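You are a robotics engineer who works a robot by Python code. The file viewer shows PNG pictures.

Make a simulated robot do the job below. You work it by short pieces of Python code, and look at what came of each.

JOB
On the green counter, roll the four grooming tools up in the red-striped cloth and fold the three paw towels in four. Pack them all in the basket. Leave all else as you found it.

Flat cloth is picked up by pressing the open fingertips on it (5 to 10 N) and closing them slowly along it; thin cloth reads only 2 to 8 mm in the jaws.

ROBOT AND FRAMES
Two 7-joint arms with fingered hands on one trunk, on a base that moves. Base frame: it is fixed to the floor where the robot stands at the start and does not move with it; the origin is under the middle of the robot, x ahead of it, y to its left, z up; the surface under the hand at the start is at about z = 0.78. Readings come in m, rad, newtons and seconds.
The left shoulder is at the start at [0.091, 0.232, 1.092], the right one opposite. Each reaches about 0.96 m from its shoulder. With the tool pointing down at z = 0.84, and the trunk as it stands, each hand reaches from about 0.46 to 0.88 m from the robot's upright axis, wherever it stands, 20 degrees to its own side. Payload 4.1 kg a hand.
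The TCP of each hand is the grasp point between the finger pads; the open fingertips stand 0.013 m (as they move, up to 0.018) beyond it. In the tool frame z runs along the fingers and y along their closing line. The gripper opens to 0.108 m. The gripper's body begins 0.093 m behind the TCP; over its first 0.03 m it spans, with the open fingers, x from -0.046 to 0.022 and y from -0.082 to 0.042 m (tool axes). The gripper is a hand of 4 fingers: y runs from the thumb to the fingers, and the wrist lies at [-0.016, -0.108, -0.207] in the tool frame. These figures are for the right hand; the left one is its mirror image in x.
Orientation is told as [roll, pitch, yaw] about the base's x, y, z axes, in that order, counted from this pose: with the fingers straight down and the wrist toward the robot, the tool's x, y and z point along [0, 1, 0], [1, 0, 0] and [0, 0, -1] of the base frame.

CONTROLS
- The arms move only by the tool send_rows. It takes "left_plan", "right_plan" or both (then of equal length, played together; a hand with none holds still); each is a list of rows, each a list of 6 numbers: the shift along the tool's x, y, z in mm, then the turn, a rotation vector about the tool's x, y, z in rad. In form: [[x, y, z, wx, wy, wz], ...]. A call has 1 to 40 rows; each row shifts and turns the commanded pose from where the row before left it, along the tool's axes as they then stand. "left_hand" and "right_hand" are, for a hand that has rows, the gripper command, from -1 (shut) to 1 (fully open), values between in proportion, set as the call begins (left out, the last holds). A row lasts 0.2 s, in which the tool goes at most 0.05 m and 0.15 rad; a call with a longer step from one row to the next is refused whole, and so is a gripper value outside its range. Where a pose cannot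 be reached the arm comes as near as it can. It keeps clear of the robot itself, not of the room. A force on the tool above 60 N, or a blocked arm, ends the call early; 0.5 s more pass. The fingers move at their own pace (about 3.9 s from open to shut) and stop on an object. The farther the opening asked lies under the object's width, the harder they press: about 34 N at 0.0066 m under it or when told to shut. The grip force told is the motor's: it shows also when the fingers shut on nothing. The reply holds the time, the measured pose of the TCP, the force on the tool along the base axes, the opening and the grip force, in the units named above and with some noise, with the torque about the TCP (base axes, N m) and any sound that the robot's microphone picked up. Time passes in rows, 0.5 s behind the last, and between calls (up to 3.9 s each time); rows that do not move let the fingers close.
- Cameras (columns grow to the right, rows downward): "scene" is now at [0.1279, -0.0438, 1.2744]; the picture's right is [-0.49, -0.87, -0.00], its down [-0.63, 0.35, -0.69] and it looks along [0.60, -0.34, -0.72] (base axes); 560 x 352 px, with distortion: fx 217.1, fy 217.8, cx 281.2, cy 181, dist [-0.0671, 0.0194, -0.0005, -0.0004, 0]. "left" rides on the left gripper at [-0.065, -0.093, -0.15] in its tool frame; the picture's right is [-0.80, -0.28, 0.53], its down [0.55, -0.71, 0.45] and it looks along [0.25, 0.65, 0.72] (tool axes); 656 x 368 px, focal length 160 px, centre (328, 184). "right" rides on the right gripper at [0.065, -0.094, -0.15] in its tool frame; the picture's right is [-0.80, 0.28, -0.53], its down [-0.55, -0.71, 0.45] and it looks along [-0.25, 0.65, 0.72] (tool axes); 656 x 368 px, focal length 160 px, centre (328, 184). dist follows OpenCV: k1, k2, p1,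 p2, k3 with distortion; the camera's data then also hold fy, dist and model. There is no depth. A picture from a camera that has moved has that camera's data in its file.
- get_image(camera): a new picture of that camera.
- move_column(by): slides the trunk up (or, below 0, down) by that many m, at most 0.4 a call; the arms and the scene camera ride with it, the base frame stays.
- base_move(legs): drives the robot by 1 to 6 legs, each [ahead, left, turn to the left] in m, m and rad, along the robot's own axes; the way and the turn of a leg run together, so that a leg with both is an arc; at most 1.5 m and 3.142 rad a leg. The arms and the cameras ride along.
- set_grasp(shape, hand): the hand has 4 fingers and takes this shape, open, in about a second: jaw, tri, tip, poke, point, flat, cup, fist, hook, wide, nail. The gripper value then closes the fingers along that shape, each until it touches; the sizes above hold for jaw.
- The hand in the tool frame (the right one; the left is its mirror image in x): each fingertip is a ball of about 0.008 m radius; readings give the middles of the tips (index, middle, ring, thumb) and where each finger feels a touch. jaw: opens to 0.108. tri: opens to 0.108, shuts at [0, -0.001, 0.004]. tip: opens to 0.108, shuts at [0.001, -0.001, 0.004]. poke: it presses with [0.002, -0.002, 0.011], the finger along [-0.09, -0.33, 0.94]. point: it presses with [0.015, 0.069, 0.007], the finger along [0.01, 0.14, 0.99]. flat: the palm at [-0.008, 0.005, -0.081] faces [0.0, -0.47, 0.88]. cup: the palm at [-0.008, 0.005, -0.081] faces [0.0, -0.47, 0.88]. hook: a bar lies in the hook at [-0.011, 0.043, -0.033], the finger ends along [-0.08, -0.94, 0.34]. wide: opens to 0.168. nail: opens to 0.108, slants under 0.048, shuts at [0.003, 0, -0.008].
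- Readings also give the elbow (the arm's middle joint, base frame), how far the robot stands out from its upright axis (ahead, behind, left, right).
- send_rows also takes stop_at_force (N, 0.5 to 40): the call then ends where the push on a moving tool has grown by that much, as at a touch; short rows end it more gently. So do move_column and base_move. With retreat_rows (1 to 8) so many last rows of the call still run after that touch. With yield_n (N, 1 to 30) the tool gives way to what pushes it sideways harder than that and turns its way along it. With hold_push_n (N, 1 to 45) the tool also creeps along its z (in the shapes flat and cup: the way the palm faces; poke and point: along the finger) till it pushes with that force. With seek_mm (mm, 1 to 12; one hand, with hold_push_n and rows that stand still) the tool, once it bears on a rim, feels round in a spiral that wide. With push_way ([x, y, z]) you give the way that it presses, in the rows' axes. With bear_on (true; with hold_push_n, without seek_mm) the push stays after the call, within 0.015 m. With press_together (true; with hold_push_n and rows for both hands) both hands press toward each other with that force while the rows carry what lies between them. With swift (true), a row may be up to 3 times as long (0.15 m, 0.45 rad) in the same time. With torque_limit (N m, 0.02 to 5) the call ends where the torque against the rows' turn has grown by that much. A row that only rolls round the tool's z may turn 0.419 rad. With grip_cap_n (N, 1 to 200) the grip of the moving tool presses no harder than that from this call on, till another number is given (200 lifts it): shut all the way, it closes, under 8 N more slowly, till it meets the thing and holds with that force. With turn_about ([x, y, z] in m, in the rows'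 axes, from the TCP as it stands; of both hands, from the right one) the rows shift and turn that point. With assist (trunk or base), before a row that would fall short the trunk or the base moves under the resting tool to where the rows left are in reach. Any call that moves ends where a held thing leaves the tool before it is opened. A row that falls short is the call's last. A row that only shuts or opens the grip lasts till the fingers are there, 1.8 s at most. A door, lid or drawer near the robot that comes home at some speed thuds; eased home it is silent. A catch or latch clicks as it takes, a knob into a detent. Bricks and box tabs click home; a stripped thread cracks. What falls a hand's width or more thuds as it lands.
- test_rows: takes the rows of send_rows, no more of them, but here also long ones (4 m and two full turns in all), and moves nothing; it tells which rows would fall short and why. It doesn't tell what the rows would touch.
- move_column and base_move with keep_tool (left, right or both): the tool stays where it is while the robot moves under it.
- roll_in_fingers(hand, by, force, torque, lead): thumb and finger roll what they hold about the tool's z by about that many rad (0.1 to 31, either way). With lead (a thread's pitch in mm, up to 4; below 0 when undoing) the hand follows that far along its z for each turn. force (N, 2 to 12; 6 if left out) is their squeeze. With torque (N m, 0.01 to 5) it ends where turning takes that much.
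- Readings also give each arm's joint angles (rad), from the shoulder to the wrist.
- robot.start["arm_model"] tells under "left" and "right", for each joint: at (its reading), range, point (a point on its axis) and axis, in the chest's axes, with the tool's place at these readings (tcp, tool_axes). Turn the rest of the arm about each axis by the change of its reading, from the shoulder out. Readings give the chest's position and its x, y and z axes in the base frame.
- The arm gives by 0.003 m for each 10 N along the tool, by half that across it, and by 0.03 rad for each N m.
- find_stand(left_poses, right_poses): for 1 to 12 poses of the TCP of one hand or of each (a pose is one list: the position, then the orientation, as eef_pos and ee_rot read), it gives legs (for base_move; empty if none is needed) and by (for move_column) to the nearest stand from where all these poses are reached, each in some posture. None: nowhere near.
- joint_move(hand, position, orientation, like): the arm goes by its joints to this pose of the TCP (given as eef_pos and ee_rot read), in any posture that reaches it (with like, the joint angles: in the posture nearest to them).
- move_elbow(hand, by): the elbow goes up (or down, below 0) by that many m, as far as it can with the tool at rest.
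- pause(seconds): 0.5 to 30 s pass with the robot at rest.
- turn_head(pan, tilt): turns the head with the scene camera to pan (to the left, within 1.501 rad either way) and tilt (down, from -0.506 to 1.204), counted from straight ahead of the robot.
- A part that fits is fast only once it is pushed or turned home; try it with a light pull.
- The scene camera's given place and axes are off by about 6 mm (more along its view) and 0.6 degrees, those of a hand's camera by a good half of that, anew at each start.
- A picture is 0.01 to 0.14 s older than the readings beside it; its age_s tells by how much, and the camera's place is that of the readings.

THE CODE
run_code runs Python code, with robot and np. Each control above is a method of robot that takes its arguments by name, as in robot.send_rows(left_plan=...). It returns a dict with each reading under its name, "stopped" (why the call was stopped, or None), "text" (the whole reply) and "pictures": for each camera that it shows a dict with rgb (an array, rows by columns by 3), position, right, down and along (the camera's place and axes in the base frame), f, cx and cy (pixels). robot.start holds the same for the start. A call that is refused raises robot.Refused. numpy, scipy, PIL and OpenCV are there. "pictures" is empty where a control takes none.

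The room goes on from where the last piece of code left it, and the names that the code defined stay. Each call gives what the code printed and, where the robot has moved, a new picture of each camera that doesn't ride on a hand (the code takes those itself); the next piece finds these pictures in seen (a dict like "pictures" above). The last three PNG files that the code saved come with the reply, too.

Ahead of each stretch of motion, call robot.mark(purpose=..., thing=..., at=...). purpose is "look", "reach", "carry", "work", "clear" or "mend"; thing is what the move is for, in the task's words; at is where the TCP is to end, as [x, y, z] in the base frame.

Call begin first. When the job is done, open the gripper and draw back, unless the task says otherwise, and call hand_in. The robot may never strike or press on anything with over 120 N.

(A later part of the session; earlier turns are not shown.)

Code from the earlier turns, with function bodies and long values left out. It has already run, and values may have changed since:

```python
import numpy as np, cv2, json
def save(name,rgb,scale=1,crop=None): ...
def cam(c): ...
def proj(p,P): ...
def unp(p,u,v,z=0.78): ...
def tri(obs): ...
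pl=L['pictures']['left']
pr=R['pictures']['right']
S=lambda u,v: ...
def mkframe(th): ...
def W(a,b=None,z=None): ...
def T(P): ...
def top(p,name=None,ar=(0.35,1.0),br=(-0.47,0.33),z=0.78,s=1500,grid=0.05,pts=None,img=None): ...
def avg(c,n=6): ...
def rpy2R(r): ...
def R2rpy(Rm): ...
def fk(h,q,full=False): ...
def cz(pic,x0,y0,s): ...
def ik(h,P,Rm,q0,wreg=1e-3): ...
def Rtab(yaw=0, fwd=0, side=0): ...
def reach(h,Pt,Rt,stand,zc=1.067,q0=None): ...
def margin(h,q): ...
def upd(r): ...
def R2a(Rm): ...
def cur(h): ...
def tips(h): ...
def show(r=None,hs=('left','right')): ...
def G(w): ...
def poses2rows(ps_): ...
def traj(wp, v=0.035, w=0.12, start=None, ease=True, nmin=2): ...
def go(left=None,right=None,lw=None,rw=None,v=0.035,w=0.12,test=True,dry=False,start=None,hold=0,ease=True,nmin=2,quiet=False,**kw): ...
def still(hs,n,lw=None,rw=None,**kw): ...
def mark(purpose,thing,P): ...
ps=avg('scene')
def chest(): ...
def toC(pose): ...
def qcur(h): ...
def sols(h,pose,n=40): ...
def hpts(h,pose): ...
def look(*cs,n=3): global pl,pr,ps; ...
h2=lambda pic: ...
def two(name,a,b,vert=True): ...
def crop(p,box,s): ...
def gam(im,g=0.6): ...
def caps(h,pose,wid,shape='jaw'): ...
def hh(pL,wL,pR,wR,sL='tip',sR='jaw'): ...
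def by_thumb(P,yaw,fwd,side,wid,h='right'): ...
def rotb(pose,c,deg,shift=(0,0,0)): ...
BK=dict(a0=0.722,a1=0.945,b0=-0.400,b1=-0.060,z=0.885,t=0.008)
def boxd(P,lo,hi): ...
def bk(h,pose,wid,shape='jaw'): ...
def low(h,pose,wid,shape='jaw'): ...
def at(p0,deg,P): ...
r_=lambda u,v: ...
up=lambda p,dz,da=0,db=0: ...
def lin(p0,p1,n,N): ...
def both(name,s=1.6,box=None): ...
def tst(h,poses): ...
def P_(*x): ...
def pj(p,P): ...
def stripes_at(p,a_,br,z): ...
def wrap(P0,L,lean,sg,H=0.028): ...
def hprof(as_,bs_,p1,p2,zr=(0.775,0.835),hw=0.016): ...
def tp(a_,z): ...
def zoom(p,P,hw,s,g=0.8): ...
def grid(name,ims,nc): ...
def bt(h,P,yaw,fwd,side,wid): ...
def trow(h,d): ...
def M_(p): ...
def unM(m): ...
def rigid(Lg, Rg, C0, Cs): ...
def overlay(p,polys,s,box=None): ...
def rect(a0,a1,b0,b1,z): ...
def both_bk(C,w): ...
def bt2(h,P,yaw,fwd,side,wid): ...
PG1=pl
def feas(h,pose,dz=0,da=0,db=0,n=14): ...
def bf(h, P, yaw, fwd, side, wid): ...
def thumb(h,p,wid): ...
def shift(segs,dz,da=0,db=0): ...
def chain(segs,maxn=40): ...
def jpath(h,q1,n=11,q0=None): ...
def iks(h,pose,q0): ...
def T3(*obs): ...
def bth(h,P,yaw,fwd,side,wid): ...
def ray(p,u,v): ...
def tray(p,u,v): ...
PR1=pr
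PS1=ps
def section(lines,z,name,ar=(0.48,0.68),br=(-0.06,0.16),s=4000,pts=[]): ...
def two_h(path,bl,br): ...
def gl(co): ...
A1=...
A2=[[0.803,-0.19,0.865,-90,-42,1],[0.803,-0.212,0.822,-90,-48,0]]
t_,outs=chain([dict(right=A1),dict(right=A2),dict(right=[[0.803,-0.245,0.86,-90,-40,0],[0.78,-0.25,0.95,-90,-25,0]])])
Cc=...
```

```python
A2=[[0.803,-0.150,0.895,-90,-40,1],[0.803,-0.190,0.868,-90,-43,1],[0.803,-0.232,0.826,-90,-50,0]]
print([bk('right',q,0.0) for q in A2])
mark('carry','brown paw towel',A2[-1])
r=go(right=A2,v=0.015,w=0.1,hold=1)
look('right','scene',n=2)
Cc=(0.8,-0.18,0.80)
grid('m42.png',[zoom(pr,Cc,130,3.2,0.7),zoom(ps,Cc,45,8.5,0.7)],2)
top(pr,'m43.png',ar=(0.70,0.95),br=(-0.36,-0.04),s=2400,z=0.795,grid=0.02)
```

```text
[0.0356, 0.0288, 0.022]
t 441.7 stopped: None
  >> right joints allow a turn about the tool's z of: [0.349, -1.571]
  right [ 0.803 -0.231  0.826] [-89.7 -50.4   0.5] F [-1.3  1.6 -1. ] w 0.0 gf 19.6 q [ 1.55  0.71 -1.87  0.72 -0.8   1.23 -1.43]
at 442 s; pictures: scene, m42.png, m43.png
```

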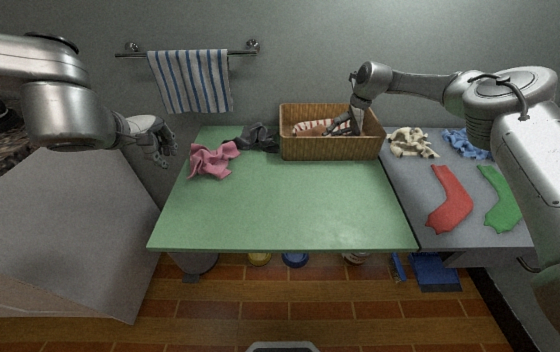

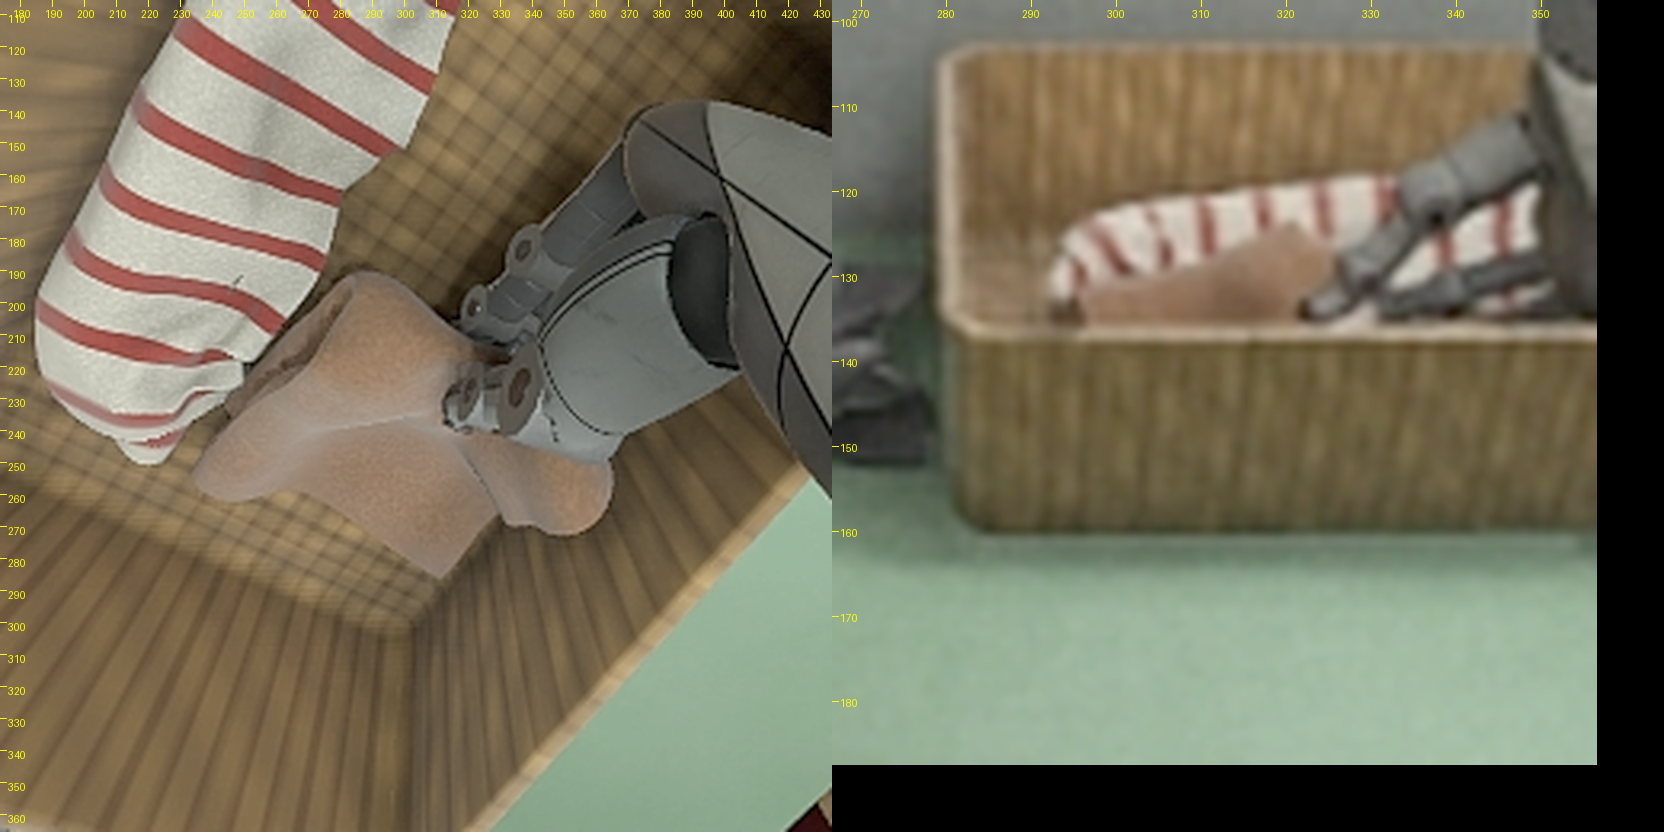

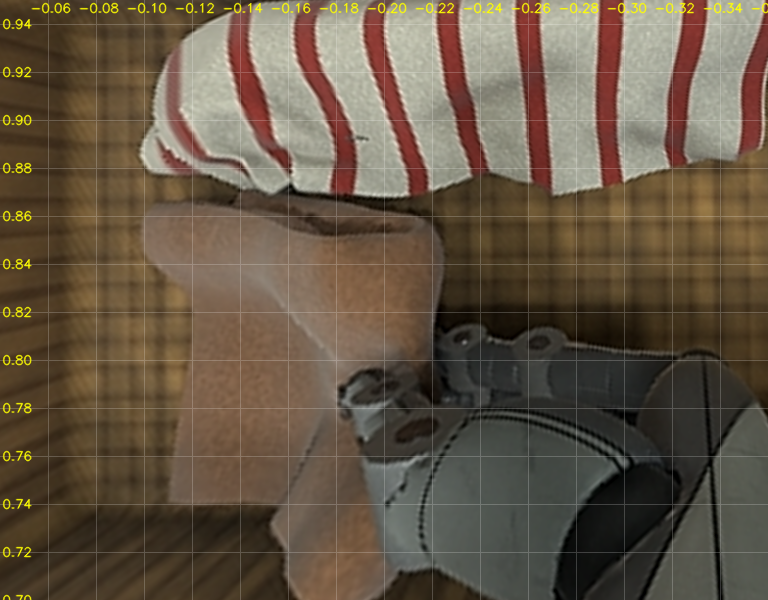

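```python
B1=[0.801,-0.212,0.8185,-90,-50,0]
B2=[0.801,-0.252,0.842,-90,-50,0]; B3=[0.785,-0.262,0.92,-90,-35,0]
print(low('right',B1,0.03),[bk('right',q,0.03) for q in (B1,B2,B3)])
r=go(right=[B1],v=0.008,quiet=True)
mark('clear','brown paw towel',B3)
r=still(['right'],5,rw=0.03)
r=go(right=[B2,B3],v=[0.012,0.025],w=0.1,hold=1)
look('right','scene',n=3)
Cc=(0.8,-0.17,0.80)
grid('m44.png',[zoom(pr,Cc,80,5,0.7),zoom(ps,Cc,45,8.5,0.7)],2)
top(pr,'m45.png',ar=(0.70,0.95),br=(-0.36,-0.04),s=2400,z=0.80,grid=0.02)
```

```text
0.7888 [0.02, 0.02, 0.0232]
t 444.9 stopped: None
  >> left_mean force: [-1.53, -1.09, -0.26] | right_mean force: [-0.24, 1.58, -1.12] | right joints allow a turn about the tool's z of: [0.349, -1.571]
  right [ 0.8   -0.212  0.819] [-90.4 -49.7  -0.4] F [-0.8  1.1 -1.2] w 0.032 gf 0.0 q [ 1.56  0.68 -1.88  0.72 -0.82  1.23 -1.4 ]
t 447.3 stopped: None
  >> right joints allow a turn about the tool's z of: [0.349, -1.745]
  right [ 0.785 -0.263  0.92 ] [-90.  -35.3  -0.1] F [-0.4  1.9  0.8] w 0.032 gf 0.0 q [ 1.79  0.76 -2.    0.82 -0.94  1.4  -1.31]
at 447 s; pictures: scene, m44.png, m45.png
```

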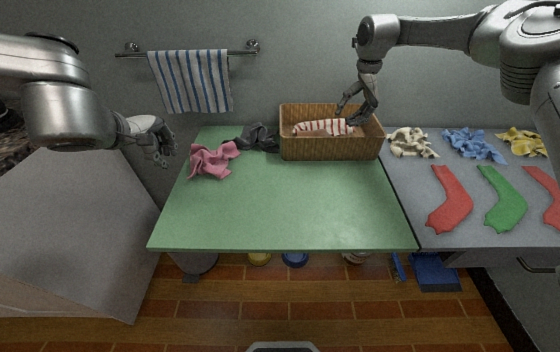

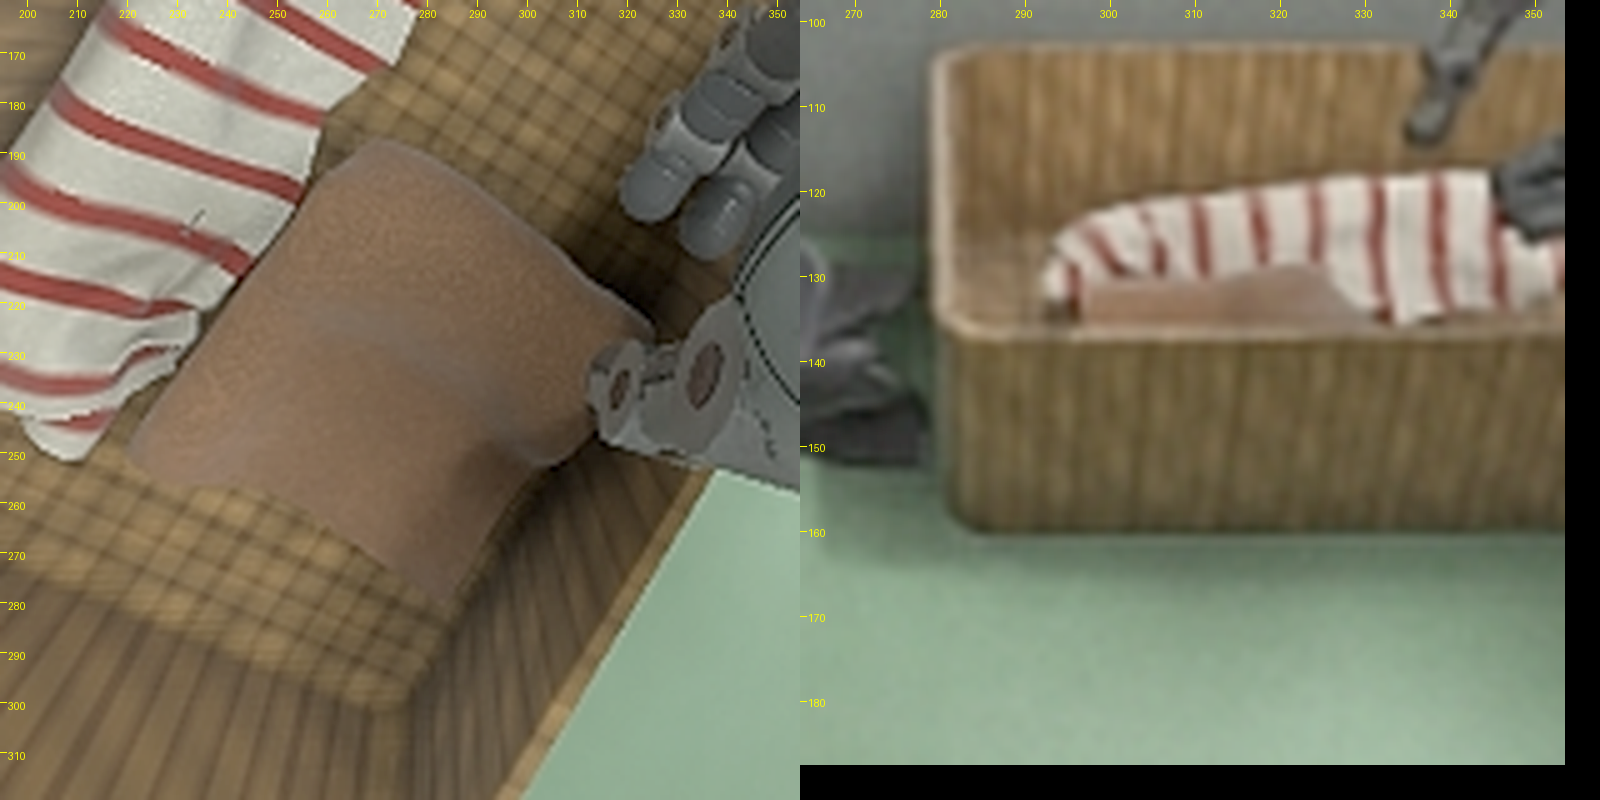

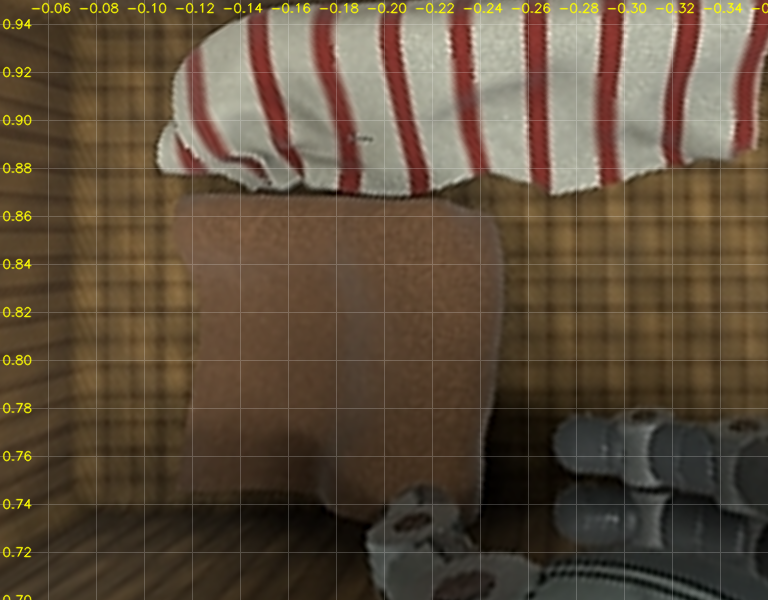

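```python
look('left','scene',n=8)
PLa=pl;PSa=ps
Cc=(0.72,0.17,0.80)
grid('m46.png',[zoom(pl,Cc,48,8,0.7),zoom(ps,Cc,32,12,0.7)],2)
grid('m47.png',[zoom(PG1,Cc,70,6,0.7),zoom(PR1,Cc,36,11,0.7)],2)
print(T(np.array(PG1['position'])),T(np.array(pl['position'])))
```

```text
[ 0.632 -0.017  1.106] [0.442 0.144 1.07 ]
at 447 s; pictures: m46.png, m47.png
```

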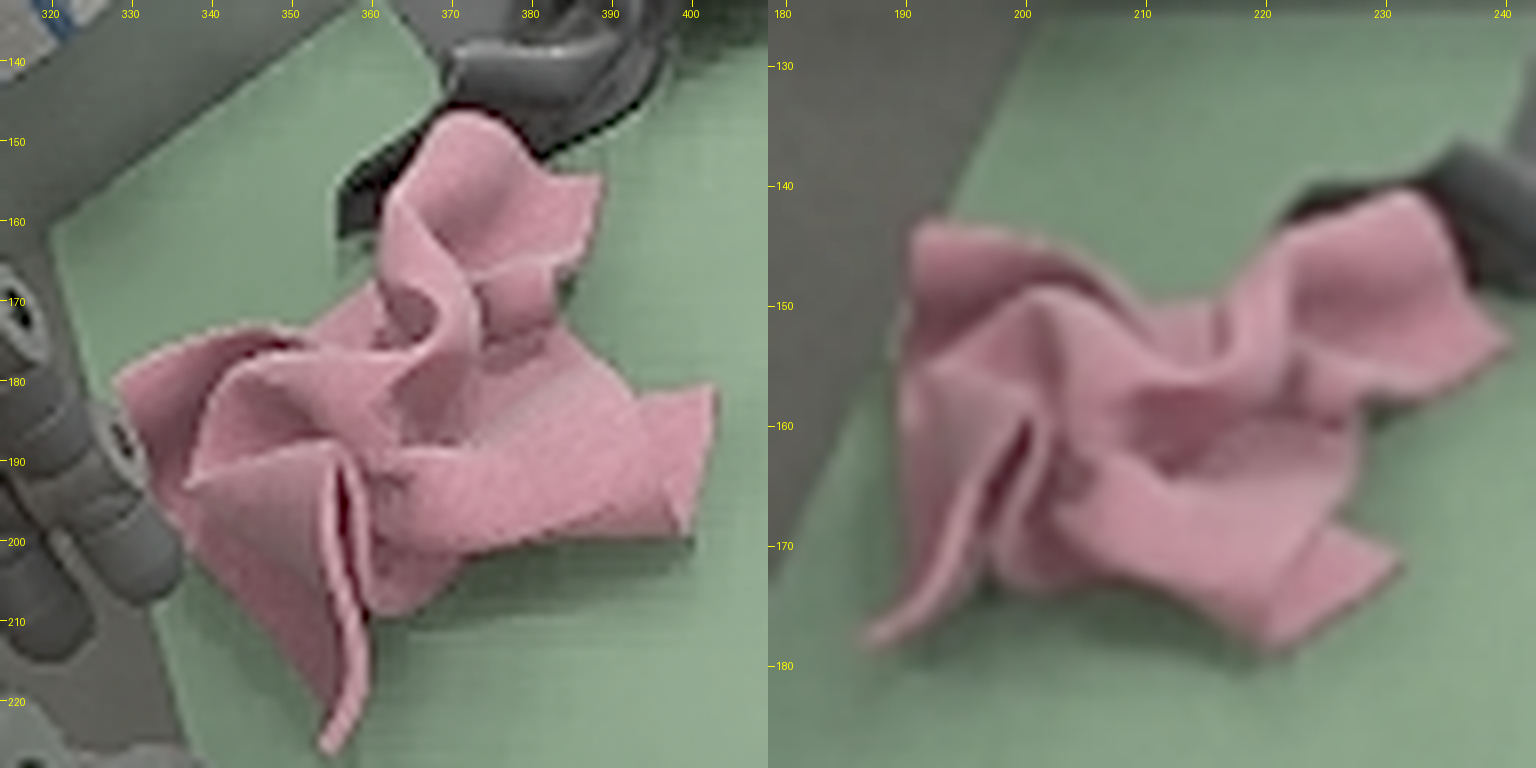

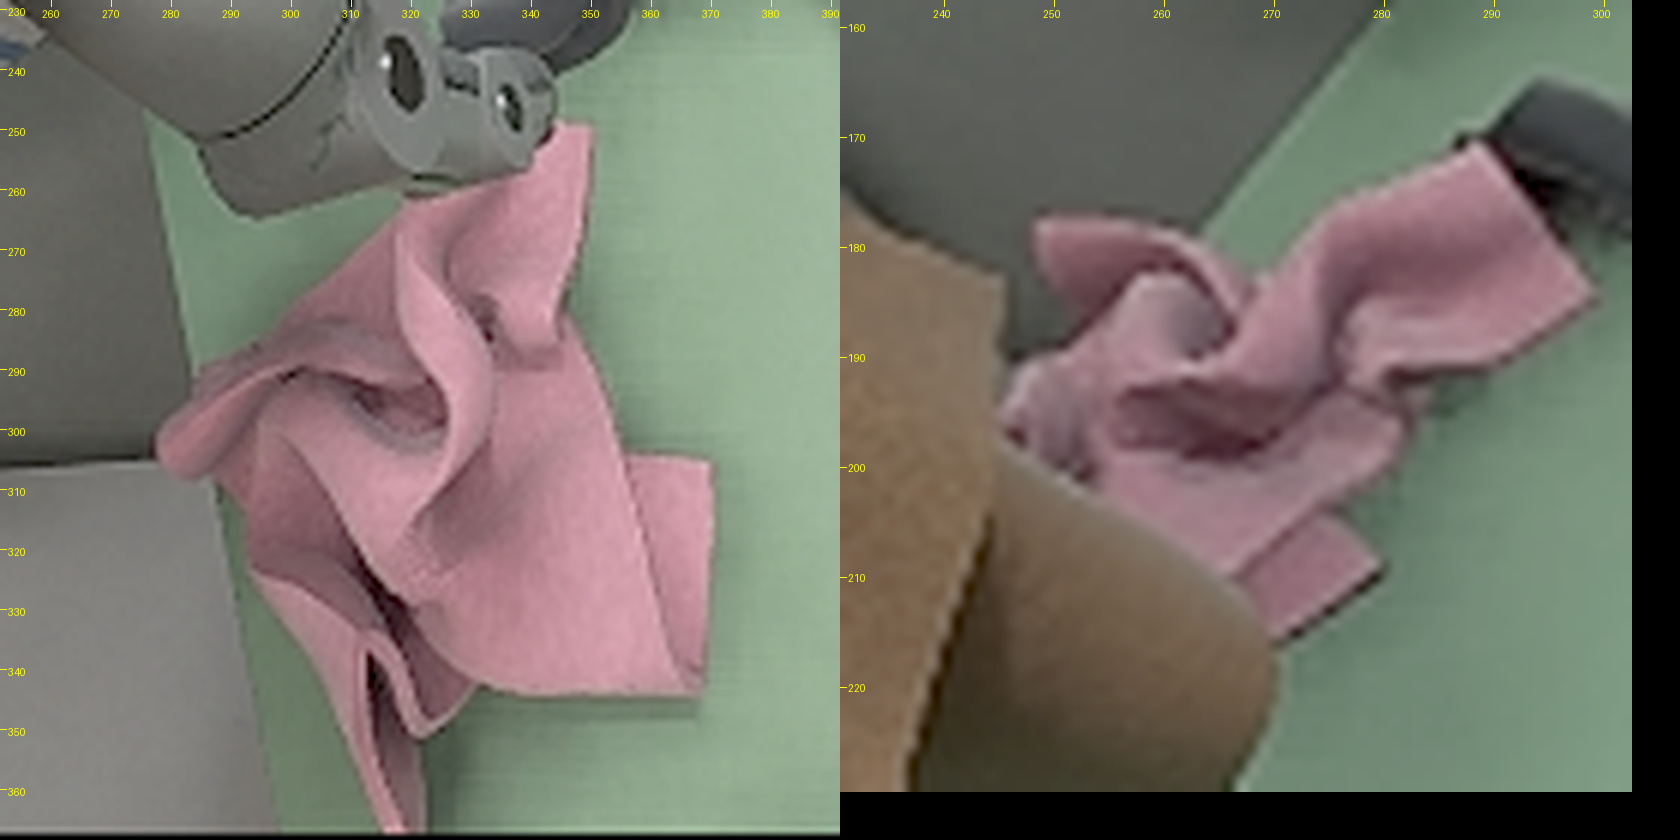

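```python
tip=T3((pl,354.5,226),(ps,186.5,178))
e1=T3((pl,358,214),(ps,193.5,171),(PG1,318,368))
e2=T3((pl,354.5,198),(ps,196.5,163),(PG1,311.5,346))
e3=T3((pl,355.5,189),(ps,200,158),(PG1,314,334))
e4=T3((pl,337,193.5),(ps,191,155.5),(PG1,293.5,324))
e5=T3((pl,361,209),(ps,200,173.5),(PG1,323,351))
T3((pl,328,180),(ps,191,143.5),(PG1,279,303),(PR1,248.5,178))
T3((pl,403,181),(ps,231,172),(PG1,370,306),(PR1,280,209.5))
T3((pl,389,154.5),(ps,240,153),(PG1,350,249),(PR1,299,184))
for u_,v_ in [(354.5,226),(347,213),(340,203),(336,198)]:
    print([T(unp(pl,u_,v_,z_)).round(3) for z_ in (0.785,0.80,0.82)])
```

```text
[0.629 0.23  0.795] [[-0.1, 0.3], [0.1, -0.1]]
[0.644 0.21  0.808] [[-0.7, -1.2], [-0.5, 0.5], [1.1, 0.1]]
[0.669 0.201 0.823] [[-0.7, 0.4], [0.2, -0.3], [0.9, 0.2]]
[0.679 0.187 0.832] [[-0.1, 0.3], [0.8, 0.2], [-1.4, 0.7]]
[0.713 0.233 0.818] [[0.6, 0.6], [0.1, -0.3], [-0.6, -0.0]]
[0.66  0.202 0.789] [[0.9, 0.5], [-1.7, -1.2], [2.6, -1.6]]
[0.747 0.235 0.844] [[-0.2, -0.3], [0.2, -0.8], [-1.1, 1.2], [0.8, 1.1]]
[0.672 0.099 0.784] [[-0.0, 0.2], [-0.3, -1.1], [0.2, 0.4], [0.5, 1.0]]
[0.767 0.081 0.786] [[-0.4, -0.5], [-0.1, -0.7], [-0.2, 0.8], [0.6, 1.1]]
[array([0.636, 0.232, 0.785]), array([0.626, 0.228, 0.8  ]), array([0.612, 0.222, 0.82 ])]
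[array([0.677, 0.238, 0.785]), array([0.664, 0.233, 0.8  ]), array([0.648, 0.227, 0.82 ])]
[array([0.715, 0.246, 0.785]), array([0.701, 0.241, 0.8  ]), array([0.682, 0.234, 0.82 ])]
[array([0.738, 0.252, 0.785]), array([0.723, 0.247, 0.8  ]), array([0.702, 0.239, 0.82 ])]
at 447 s; pictures: none, as the robot has not moved
```

```python
def trifan(tris,n=10):
    out=[]
    for A_,B_,C_ in tris:
        A_,B_,C_=map(np.array,(A_,B_,C_))
        for i in range(n+1):
            for j in range(n+1-i): out.append(A_+(B_-A_)*i/n+(C_-A_)*j/n)
    return np.array(out)
lo1=(0.677,0.238,0.785);lo2=(0.72,0.247,0.785)
FIN=trifan([(tip,e1,lo1),(e1,e2,lo1),(e2,lo1,e4),(lo1,lo2,e4),(e2,e3,e4)])
CURL=np.array([[0.664,0.206,0.787],[0.666,0.195,0.786],[0.675,0.198,0.805],[0.68,0.187,0.825],[0.668,0.18,0.79],[0.665,0.16,0.80],[0.64,0.125,0.79]])
def clr(h,pose,wid,PTS):
    C=caps(h,pose,wid,'jaw'); d=np.linalg.norm(C[:,None,:3]-PTS[None],axis=-1)-C[:,3:4]; i=np.unravel_index(d.argmin(),d.shape)[0]; return round(float(d.min()),4),int(i//7)
for ang in [(50,42,-25),(45,40,-20),(60,40,-25),(40,45,-15)]:
    R_=Rtab(*ang); Pt=np.array([0.649,0.2155,0.7897]); g_=bth('left',Pt,*ang,0.04); sh=bth('left',Pt+[0,0,0.002],*ang,0.0)
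    pre=up(g_,0.012,-0.026,-0.018)
    print(ang,R_.T.round(2).tolist(),g_[:3].round(3),'low',low('left',g_,0.04),low('left',sh,0),[clr('left',pre+(g_-pre)*s_,0.04,FIN) for s_ in (0,.5,1)],clr('left',g_,0.04,CURL))
    t_,_=chain([dict(left=[up(pre,0.04,-0.015,-0.01),pre,g_]),dict(left=[sh]),dict(left=[[0.63,0.2,0.9,35,25,-10],[0.58,0.1,1.05,0,15,10],[0.56,0.05,1.14,-25,10,30]])]); print('   ',t_[:250])
```

```text
(50, 42, -25) [[-0.51, 0.8, -0.31], [0.48, 0.57, 0.67], [0.71, 0.19, -0.67]] [0.661 0.23  0.811] low 0.7812 0.7824 [(0.0159, 14), (0.0042, 14), (0.0025, 14)] (0.0077, 14)
    30 every row is in reach
(45, 40, -20) [[-0.51, 0.82, -0.26], [0.54, 0.54, 0.64], [0.67, 0.19, -0.72]] [0.663 0.229 0.81 ] low 0.7811 0.7824 [(0.016, 14), (0.0043, 14), (0.0026, 14)] (0.0077, 14)
    27 every row is in reach
(60, 40, -25) [[-0.65, 0.69, -0.32], [0.38, 0.66, 0.64], [0.66, 0.29, -0.69]] [0.659 0.232 0.81 ] low 0.7812 0.7824 [(0.0156, 14), (0.004, 14), (0.0024, 14)] (0.0076, 14)
    31 every row is in reach
(40, 45, -15) [[-0.48, 0.86, -0.18], [0.54, 0.45, 0.71], [0.69, 0.24, -0.68]] [0.663 0.226 0.812] low 0.781 0.7825 [(0.016, 14), (0.0045, 14), (0.0028, 14)] (0.0077, 14)
    29 every row is in reach
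at 447 s; pictures: scene
```

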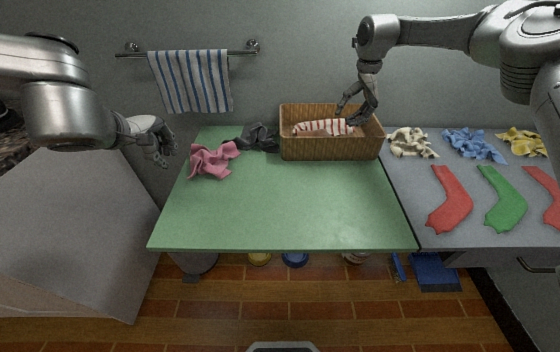

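```python
ang=(48,40,-24); Pt=np.array([0.649,0.2155,0.7899]); g_=bth('left',Pt,*ang,0.04); pre=up(g_,0.010,-0.026,-0.018)
Lw=[[0.57,0.205,0.91,15,20,-8],[0.605,0.198,0.86,38,34,-19],pre]
Rw=[[0.74,-0.25,0.98,-65,-18,10],[0.63,-0.19,0.985,-22,5,35],[0.575,-0.145,0.95,0,10,50]]
t_,outs=chain([dict(left=Lw,right=Rw,v=0.035,w=0.13),dict(left=[g_])]); print(t_)
o=outs[0]; print(min(float(hh(l,0.04,r_,0.05,'jaw','jaw')[0]) for l,r_ in zip(o['left'],o['right'])),min(bk('right',q,0.04) for q in o['right']))
if t_.split(' ',1)[1].startswith('every'):
    mark('reach','pink paw towel corner',g_)
    r=go(left=Lw,right=Rw,lw=0.04,rw=0.045,v=0.035,w=0.13,hold=1)
    look('left','right',n=3)
    Cc=(0.65,0.22,0.80)
    grid('m48.png',[zoom(pl,Cc,55,7,0.7),zoom(pr,Cc,40,9.6,0.7)],2)
    print(pj(pl,tip),pj(pl,e1),pj(pl,e2),pj(pl,Pt),tips('left'))
```

```text
16 every row is in reach
0.1985 0.0223
t 451.9 stopped: None
  >> left joints allow a turn about the tool's z of: [0.349, -5.411] | right joints allow a turn about the tool's z of: [5.236, -2.618]
  left [0.635 0.213 0.821] [ 48.   39.9 -23.9] F [-0.3  0.3  1.7] w 0.0389 gf 0.1 q [ 1.69  0.84 -2.13  2.17 -2.83  1.86 -0.35]
  right [ 0.575 -0.145  0.948] [ 0.1 10.  50. ] F [-2.2  0.7 -1.6] w 0.0454 gf 0.0 q [ 1.72  1.32 -1.69  2.28 -2.73  0.48 -0.67]
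[322.451 237.326] [338.922 222.302] [352.541 202.214] [341.814 233.13 ] [[0.656 0.221 0.838]
 [0.647 0.237 0.832]
 [0.637 0.251 0.831]
 [0.622 0.198 0.801]]
at 452 s; pictures: scene, m48.png
```

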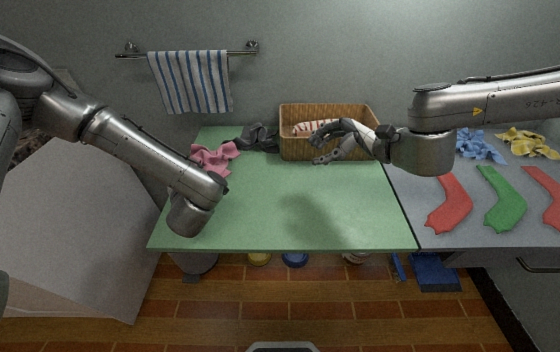

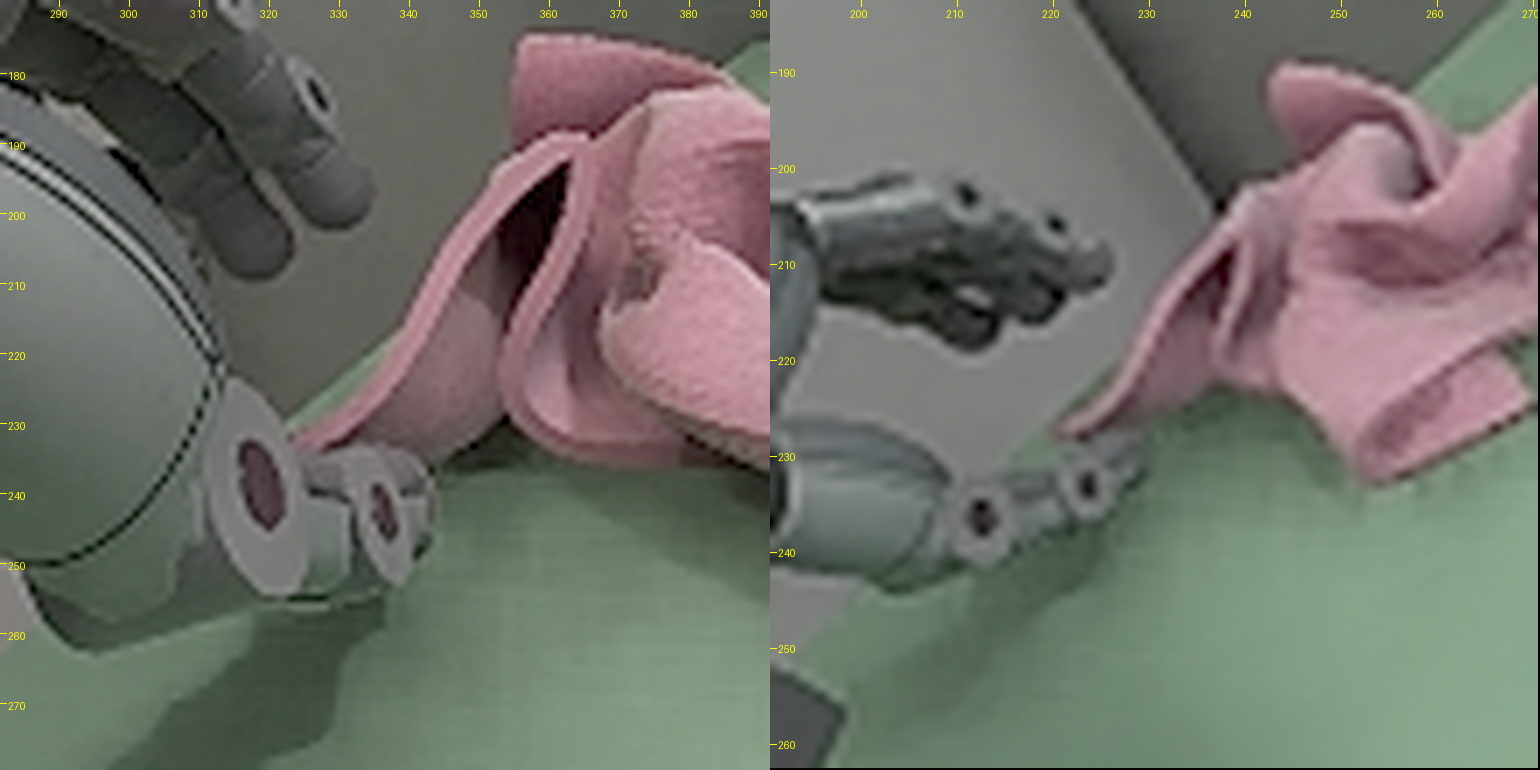

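```python
mid=up(g_,0.001,-0.012,-0.009)
r=go(left=[mid,up(g_,0.0,0.001,0.001)],v=0.008,quiet=True)
look('left',n=1); q1=pl
r=upd(robot.send_rows(left_plan=[[0,0,0,0,0,0]]+[[0,-1.9,0,0,0,0]]*7+[[0.]*6]*2,left_hand=-1,grip_cap_n=20)); show(r,['left'])
look('left','right',n=1)
grid('m49.png',[zoom(q1,Cc,45,6,0.7),zoom(pl,Cc,45,6,0.7),zoom(pr,Cc,30,9,0.7)],3)
```

```text
t 458.2 stopped: None
  >> left_mean force: [1.23, 0.9, 0.85] | right_mean force: [-1.96, 1.75, -1.8] | left joints allow a turn about the tool's z of: [0.175, -5.411]
  left [0.657 0.223 0.802] [ 48.   39.9 -23.9] F [0.8 1.3 0.7] w 0.0 gf 20.1 q [ 1.66  0.84 -2.14  2.09 -2.86  1.79 -0.36]
at 458 s; pictures: scene, m49.png
```

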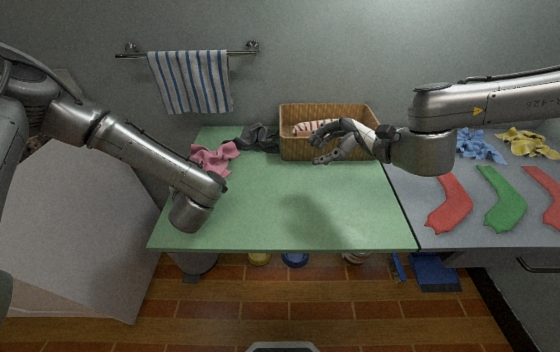

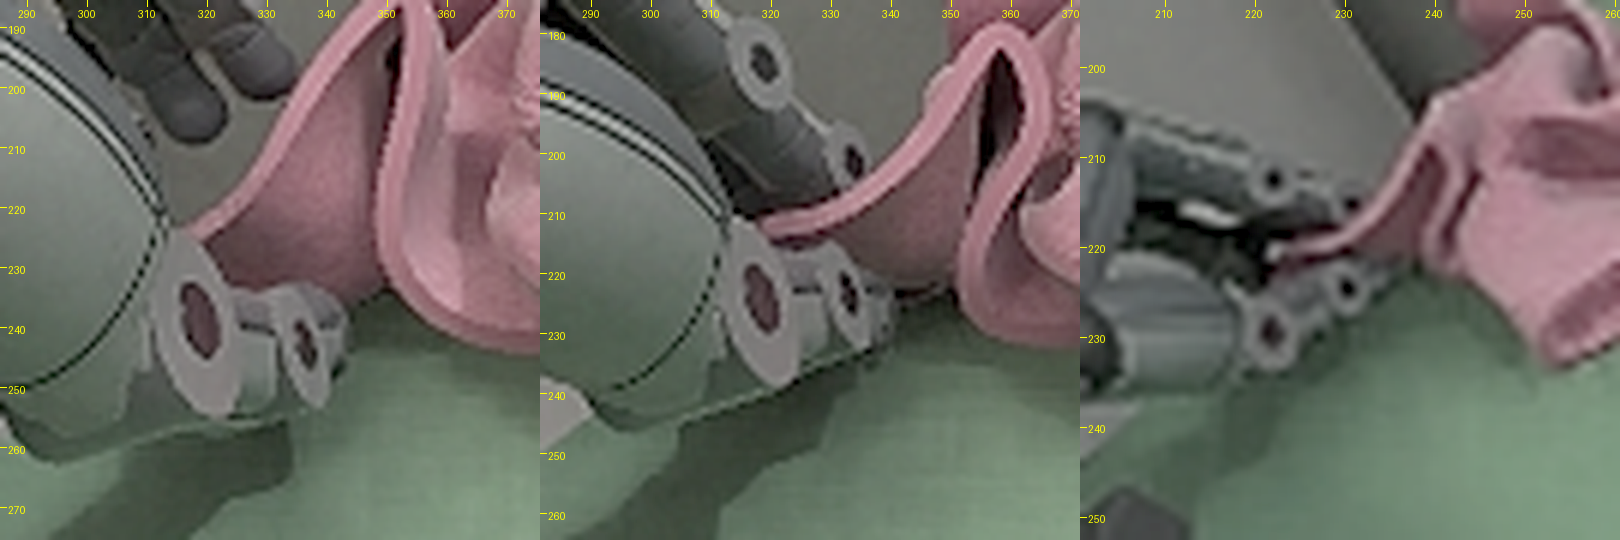

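```python
Lw=[[0.65,0.21,0.87,42,36,-18],[0.62,0.16,1.0,25,30,0],[0.575,0.07,1.14,10,25,25]]
t_,outs=chain([dict(left=Lw)]); print(t_)
if t_.split(' ',1)[1].startswith('every'):
    mark('carry','pink paw towel',Lw[-1])
    r=go(left=Lw,v=[0.02,0.03,0.03],w=0.1,hold=6)
    look('left','right','scene',n=1)
    Cc=(0.58,0.06,0.96)
    zoom(pl,Cc,110,4,0.65).save('m50.png');zoom(pr,Cc,125,3.6,0.65).save('m51.png');zoom(ps,Cc,80,5.5,0.65).save('m52.png')
```

```text
9 every row is in reach
t 463.8 stopped: None
  >> left_mean force: [0.87, 0.54, -1.37] | right_mean force: [-1.69, 1.74, -1.91] | left joints allow a turn about the tool's z of: [1.047, -5.061]
  left [0.574 0.069 1.14 ] [10.3 25.  25. ] F [ 0.4  0.3 -1.1] w 0.0 gf 20.2 q [ 2.53  0.85 -1.93  1.95 -1.78  1.58 -1.61]
at 466 s; pictures: scene, m50.png, m51.png, m52.png
```

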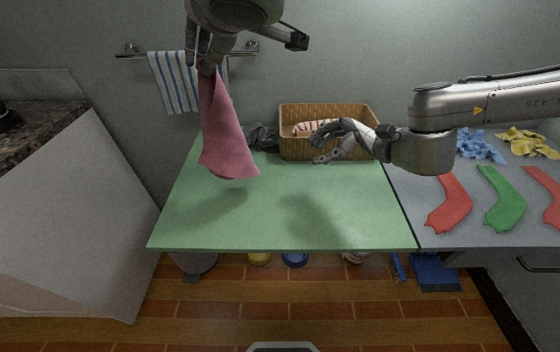

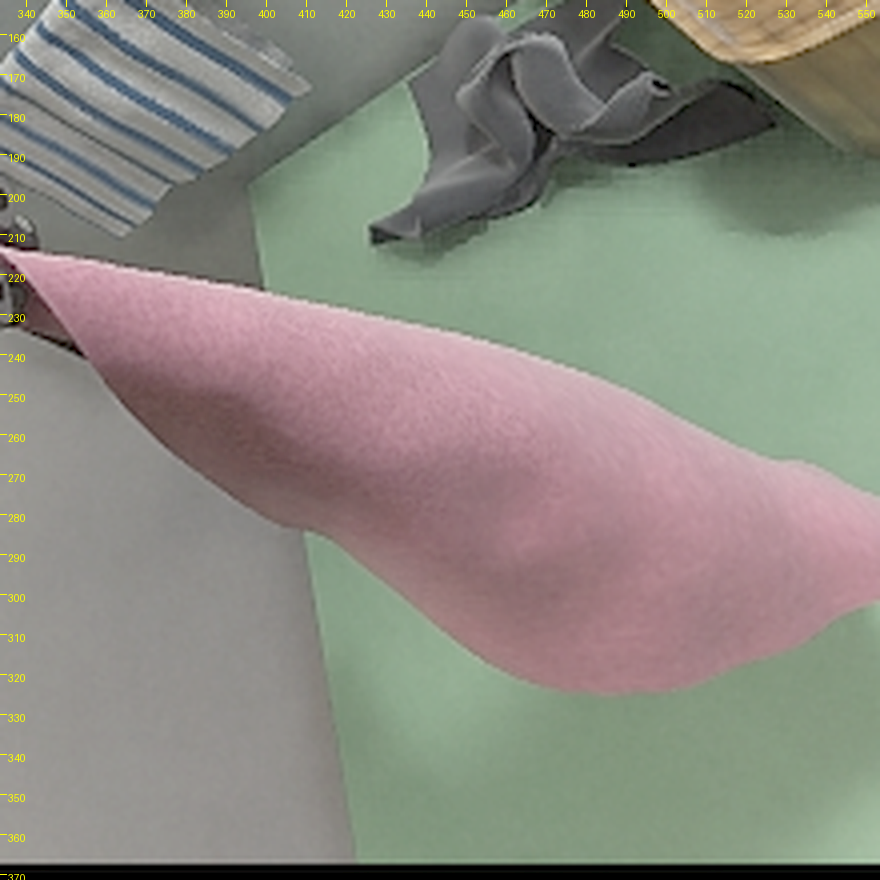

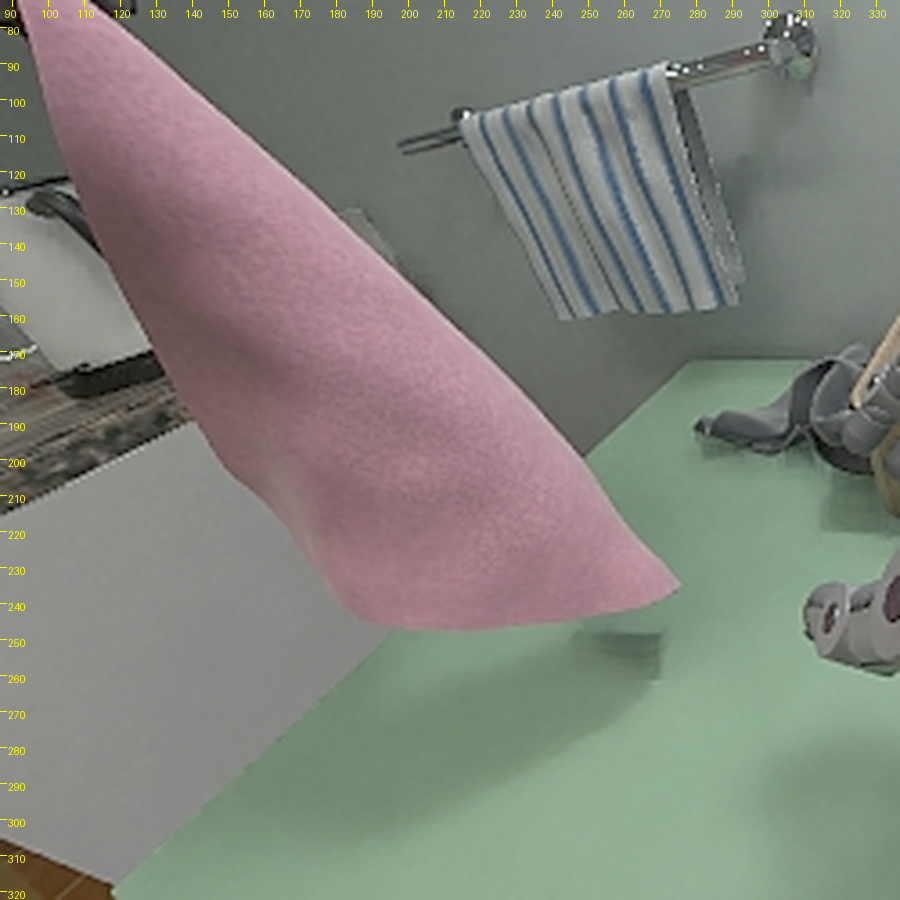

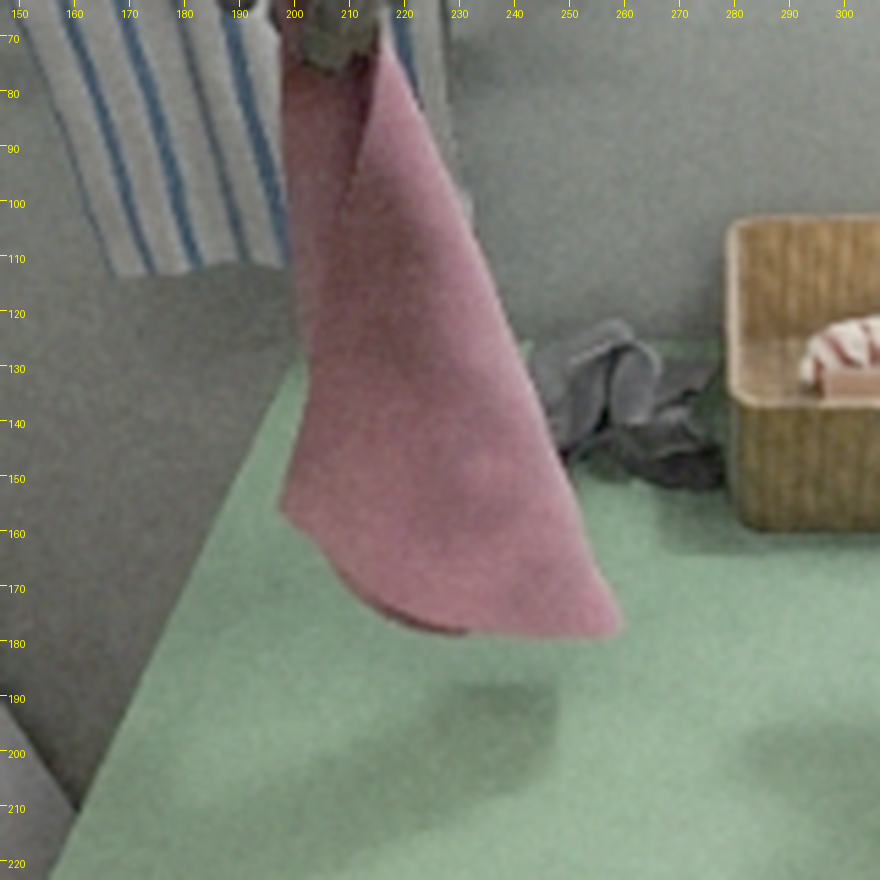

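```python
look('left','right','scene',n=3)
grid('m53.png',[zoom(pl,(0.56,0.11,0.94),60,5,0.6),zoom(pr,(0.56,0.11,0.94),60,5,0.6),zoom(ps,(0.56,0.11,0.94),40,7.5,0.6)],3)
T3((ps,197.5,156),(pr,150,203),(pl,404,283))
T3((ps,260,178),(pr,275,235))
T3((ps,216,175),(pr,190,246),(pl,470,323))
for Lp in ([0.58,0.05,1.14,110,10,25],[0.57,0.05,1.14,140,10,30],[0.56,0.05,1.14,170,10,35]):
    yw_=Lp[3]-180
    t_,_=chain([dict(left=[Lp]),dict(right=[[0.56,-0.02,0.95,yw_,0,55]]),dict(left=[[0.56,0.04,1.11,Lp[3]/2,10,15],[0.545,0.026,1.075,-5,12,0]],right=[[0.55,-0.11,1.0,yw_/2,10,35],[0.545,-0.166,1.075,-5,12,0]])]); print(Lp,t_[:300])
```

```text
[0.541 0.12  0.976] [[-0.3, -7.0], [10.2, 1.9], [1.5, 13.6]]
[ 0.594 -0.006  0.847] [[-1.1, -4.0], [0.6, 6.3]]
[0.524 0.085 0.909] [[1.2, 0.6], [1.3, -1.4], [-2.5, 1.6]]
[0.58, 0.05, 1.14, 110, 10, 25] 38 left hand would fall short: row 10, 11, 12, 13 (row 10: joint 3, 6 at its end ; short by 0.002 m and 0.087 rad; another posture of the arm reaches the last pose) || segs of rows: 00000000000001111111112222222222222222
[0.57, 0.05, 1.14, 140, 10, 30] 43 left hand would fall short: row 9, 10, 11, 12, 13, 14, 15, 16, 17, 18, 19, 20, 21, 22, 23, 24, 25 (row 9: joint 3, 6 at its end ; short by 0.002 m and 0.14 rad; another posture of the arm reaches the last pose) || segs of rows: 0000000000000001111122222222222222222
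[0.56, 0.05, 1.14, 170, 10, 35] 47 left hand would fall short: row 8, 9, 10, 11, 12, 13, 14, 15, 16, 17, 18, 19, 20, 21, 22, 23, 24, 25, 26, 27 (row 8: joint 3, 6 at its end ; short by 0.003 m and 0.175 rad; another posture of the arm reaches the last pose) || segs of rows: 00000000000000000111222222222222222222
at 468 s; pictures: scene, m53.png
```

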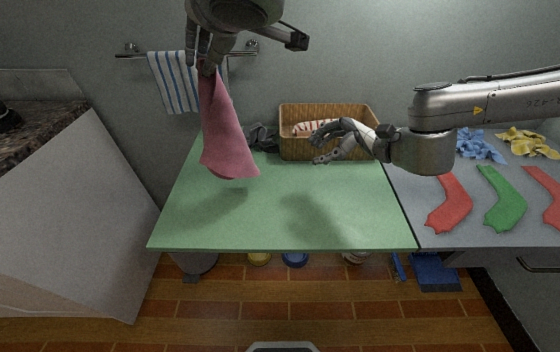

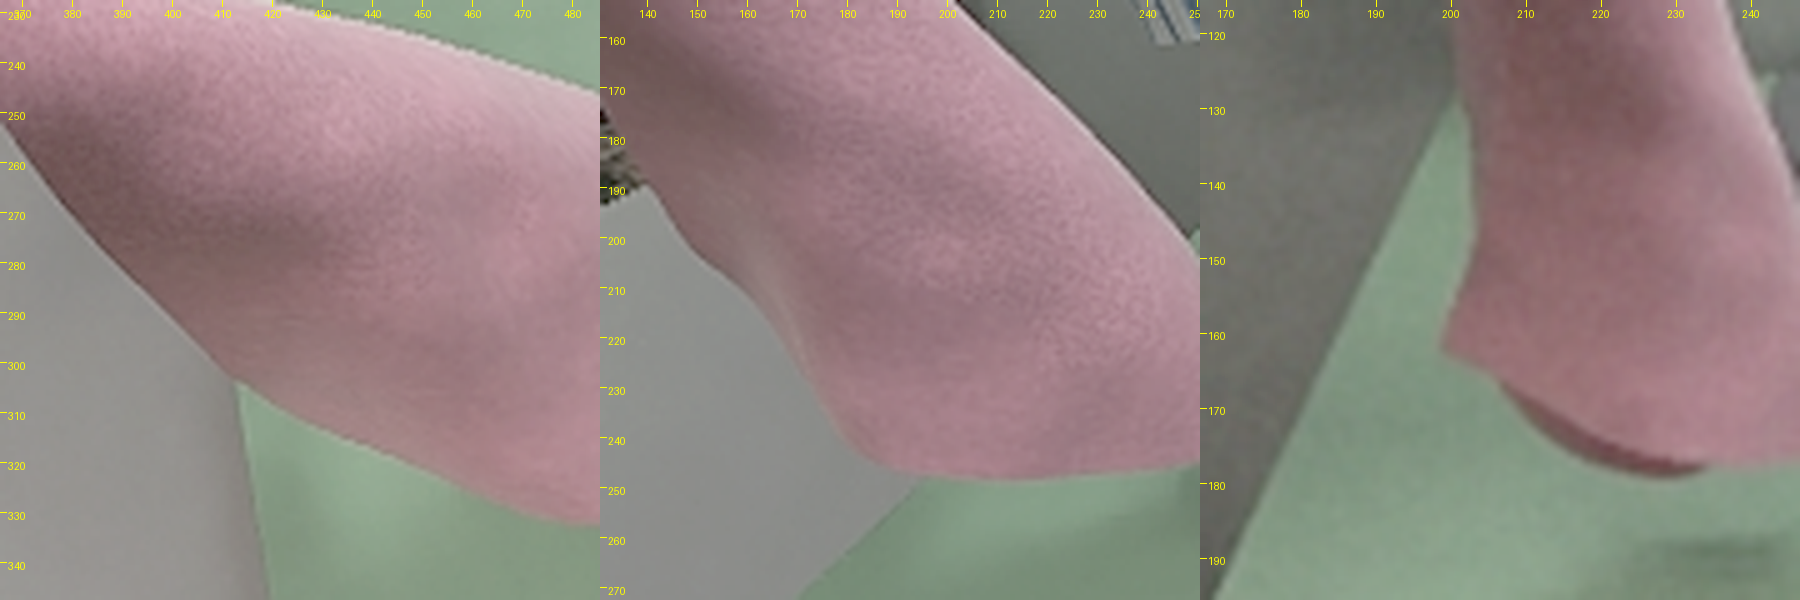

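```python
for Lp in ([0.58,0.06,1.14,60,0,30],[0.58,0.06,1.14,80,0,20],[0.58,0.06,1.14,100,0,10],[0.58,0.06,1.14,120,0,0],[0.58,0.06,1.14,150,0,0],[0.58,0.06,1.14,170,-10,0],[0.58,0.06,1.14,100,-15,25],[0.58,0.06,1.14,140,-15,20],[0.58,0.06,1.11,120,0,15],[0.62,0.06,1.14,120,0,10]):
    t_,_=chain([dict(left=[Lp])]); print(Lp,t_[:200])
```

```text
[0.58, 0.06, 1.14, 60, 0, 30] 8 every row is in reach
[0.58, 0.06, 1.14, 80, 0, 20] 10 every row is in reach
[0.58, 0.06, 1.14, 100, 0, 10] 12 every row is in reach
[0.58, 0.06, 1.14, 120, 0, 0] 14 every row is in reach
[0.58, 0.06, 1.14, 150, 0, 0] 18 left hand would fall short: row 14, 15, 17 (row 14: joint 3, 6 at its end ; short by 0.002 m and 0.052 rad; another posture of the arm reaches the last pose) || segs of rows: 000000000000000000
[0.58, 0.06, 1.14, 170, -10, 0] 21 every row is in reach
[0.58, 0.06, 1.14, 100, -15, 25] 13 every row is in reach
[0.58, 0.06, 1.14, 140, -15, 20] 17 every row is in reach
[0.58, 0.06, 1.11, 120, 0, 15] 14 every row is in reach
[0.62, 0.06, 1.14, 120, 0, 10] 14 left hand would fall short: row 13, 14 (row 13: joint 3, 6 at its end ; short by 0.004 m and 0.087 rad; another posture of the arm reaches the last pose) || segs of rows: 00000000000000
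at 468 s; pictures: scene
```

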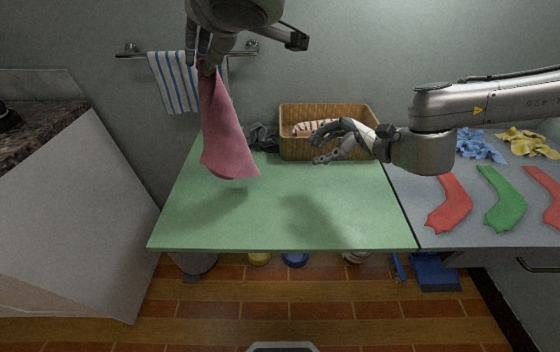

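```python
Lp=[0.59,0.06,1.14,95,-15,22]
mark('work','pink paw towel',Lp)
r=go(left=[Lp],v=0.03,w=0.12,hold=8)
look('left','right','scene',n=1)
Cc=(0.58,0.05,0.96)
zoom(pl,Cc,110,4,0.65).save('m54.png');zoom(pr,Cc,125,3.6,0.65).save('m55.png');zoom(ps,Cc,80,5.5,0.65).save('m56.png')
```

```text
t 473.6 stopped: None
  >> left_mean force: [-2.8, -1.1, -1.34] | right_mean force: [-1.82, 2.39, -0.92] | left joints allow a turn about the tool's z of: [2.269, -0.175]
  left [0.59  0.059 1.14 ] [ 94.8 -14.9  21.6] F [-2.2 -2.2 -1.4] w 0.0 gf 19.9 q [ 2.32  0.69 -2.22  1.06 -0.76  2.   -1.21]
at 476 s; pictures: scene, m54.png, m55.png, m56.png
```

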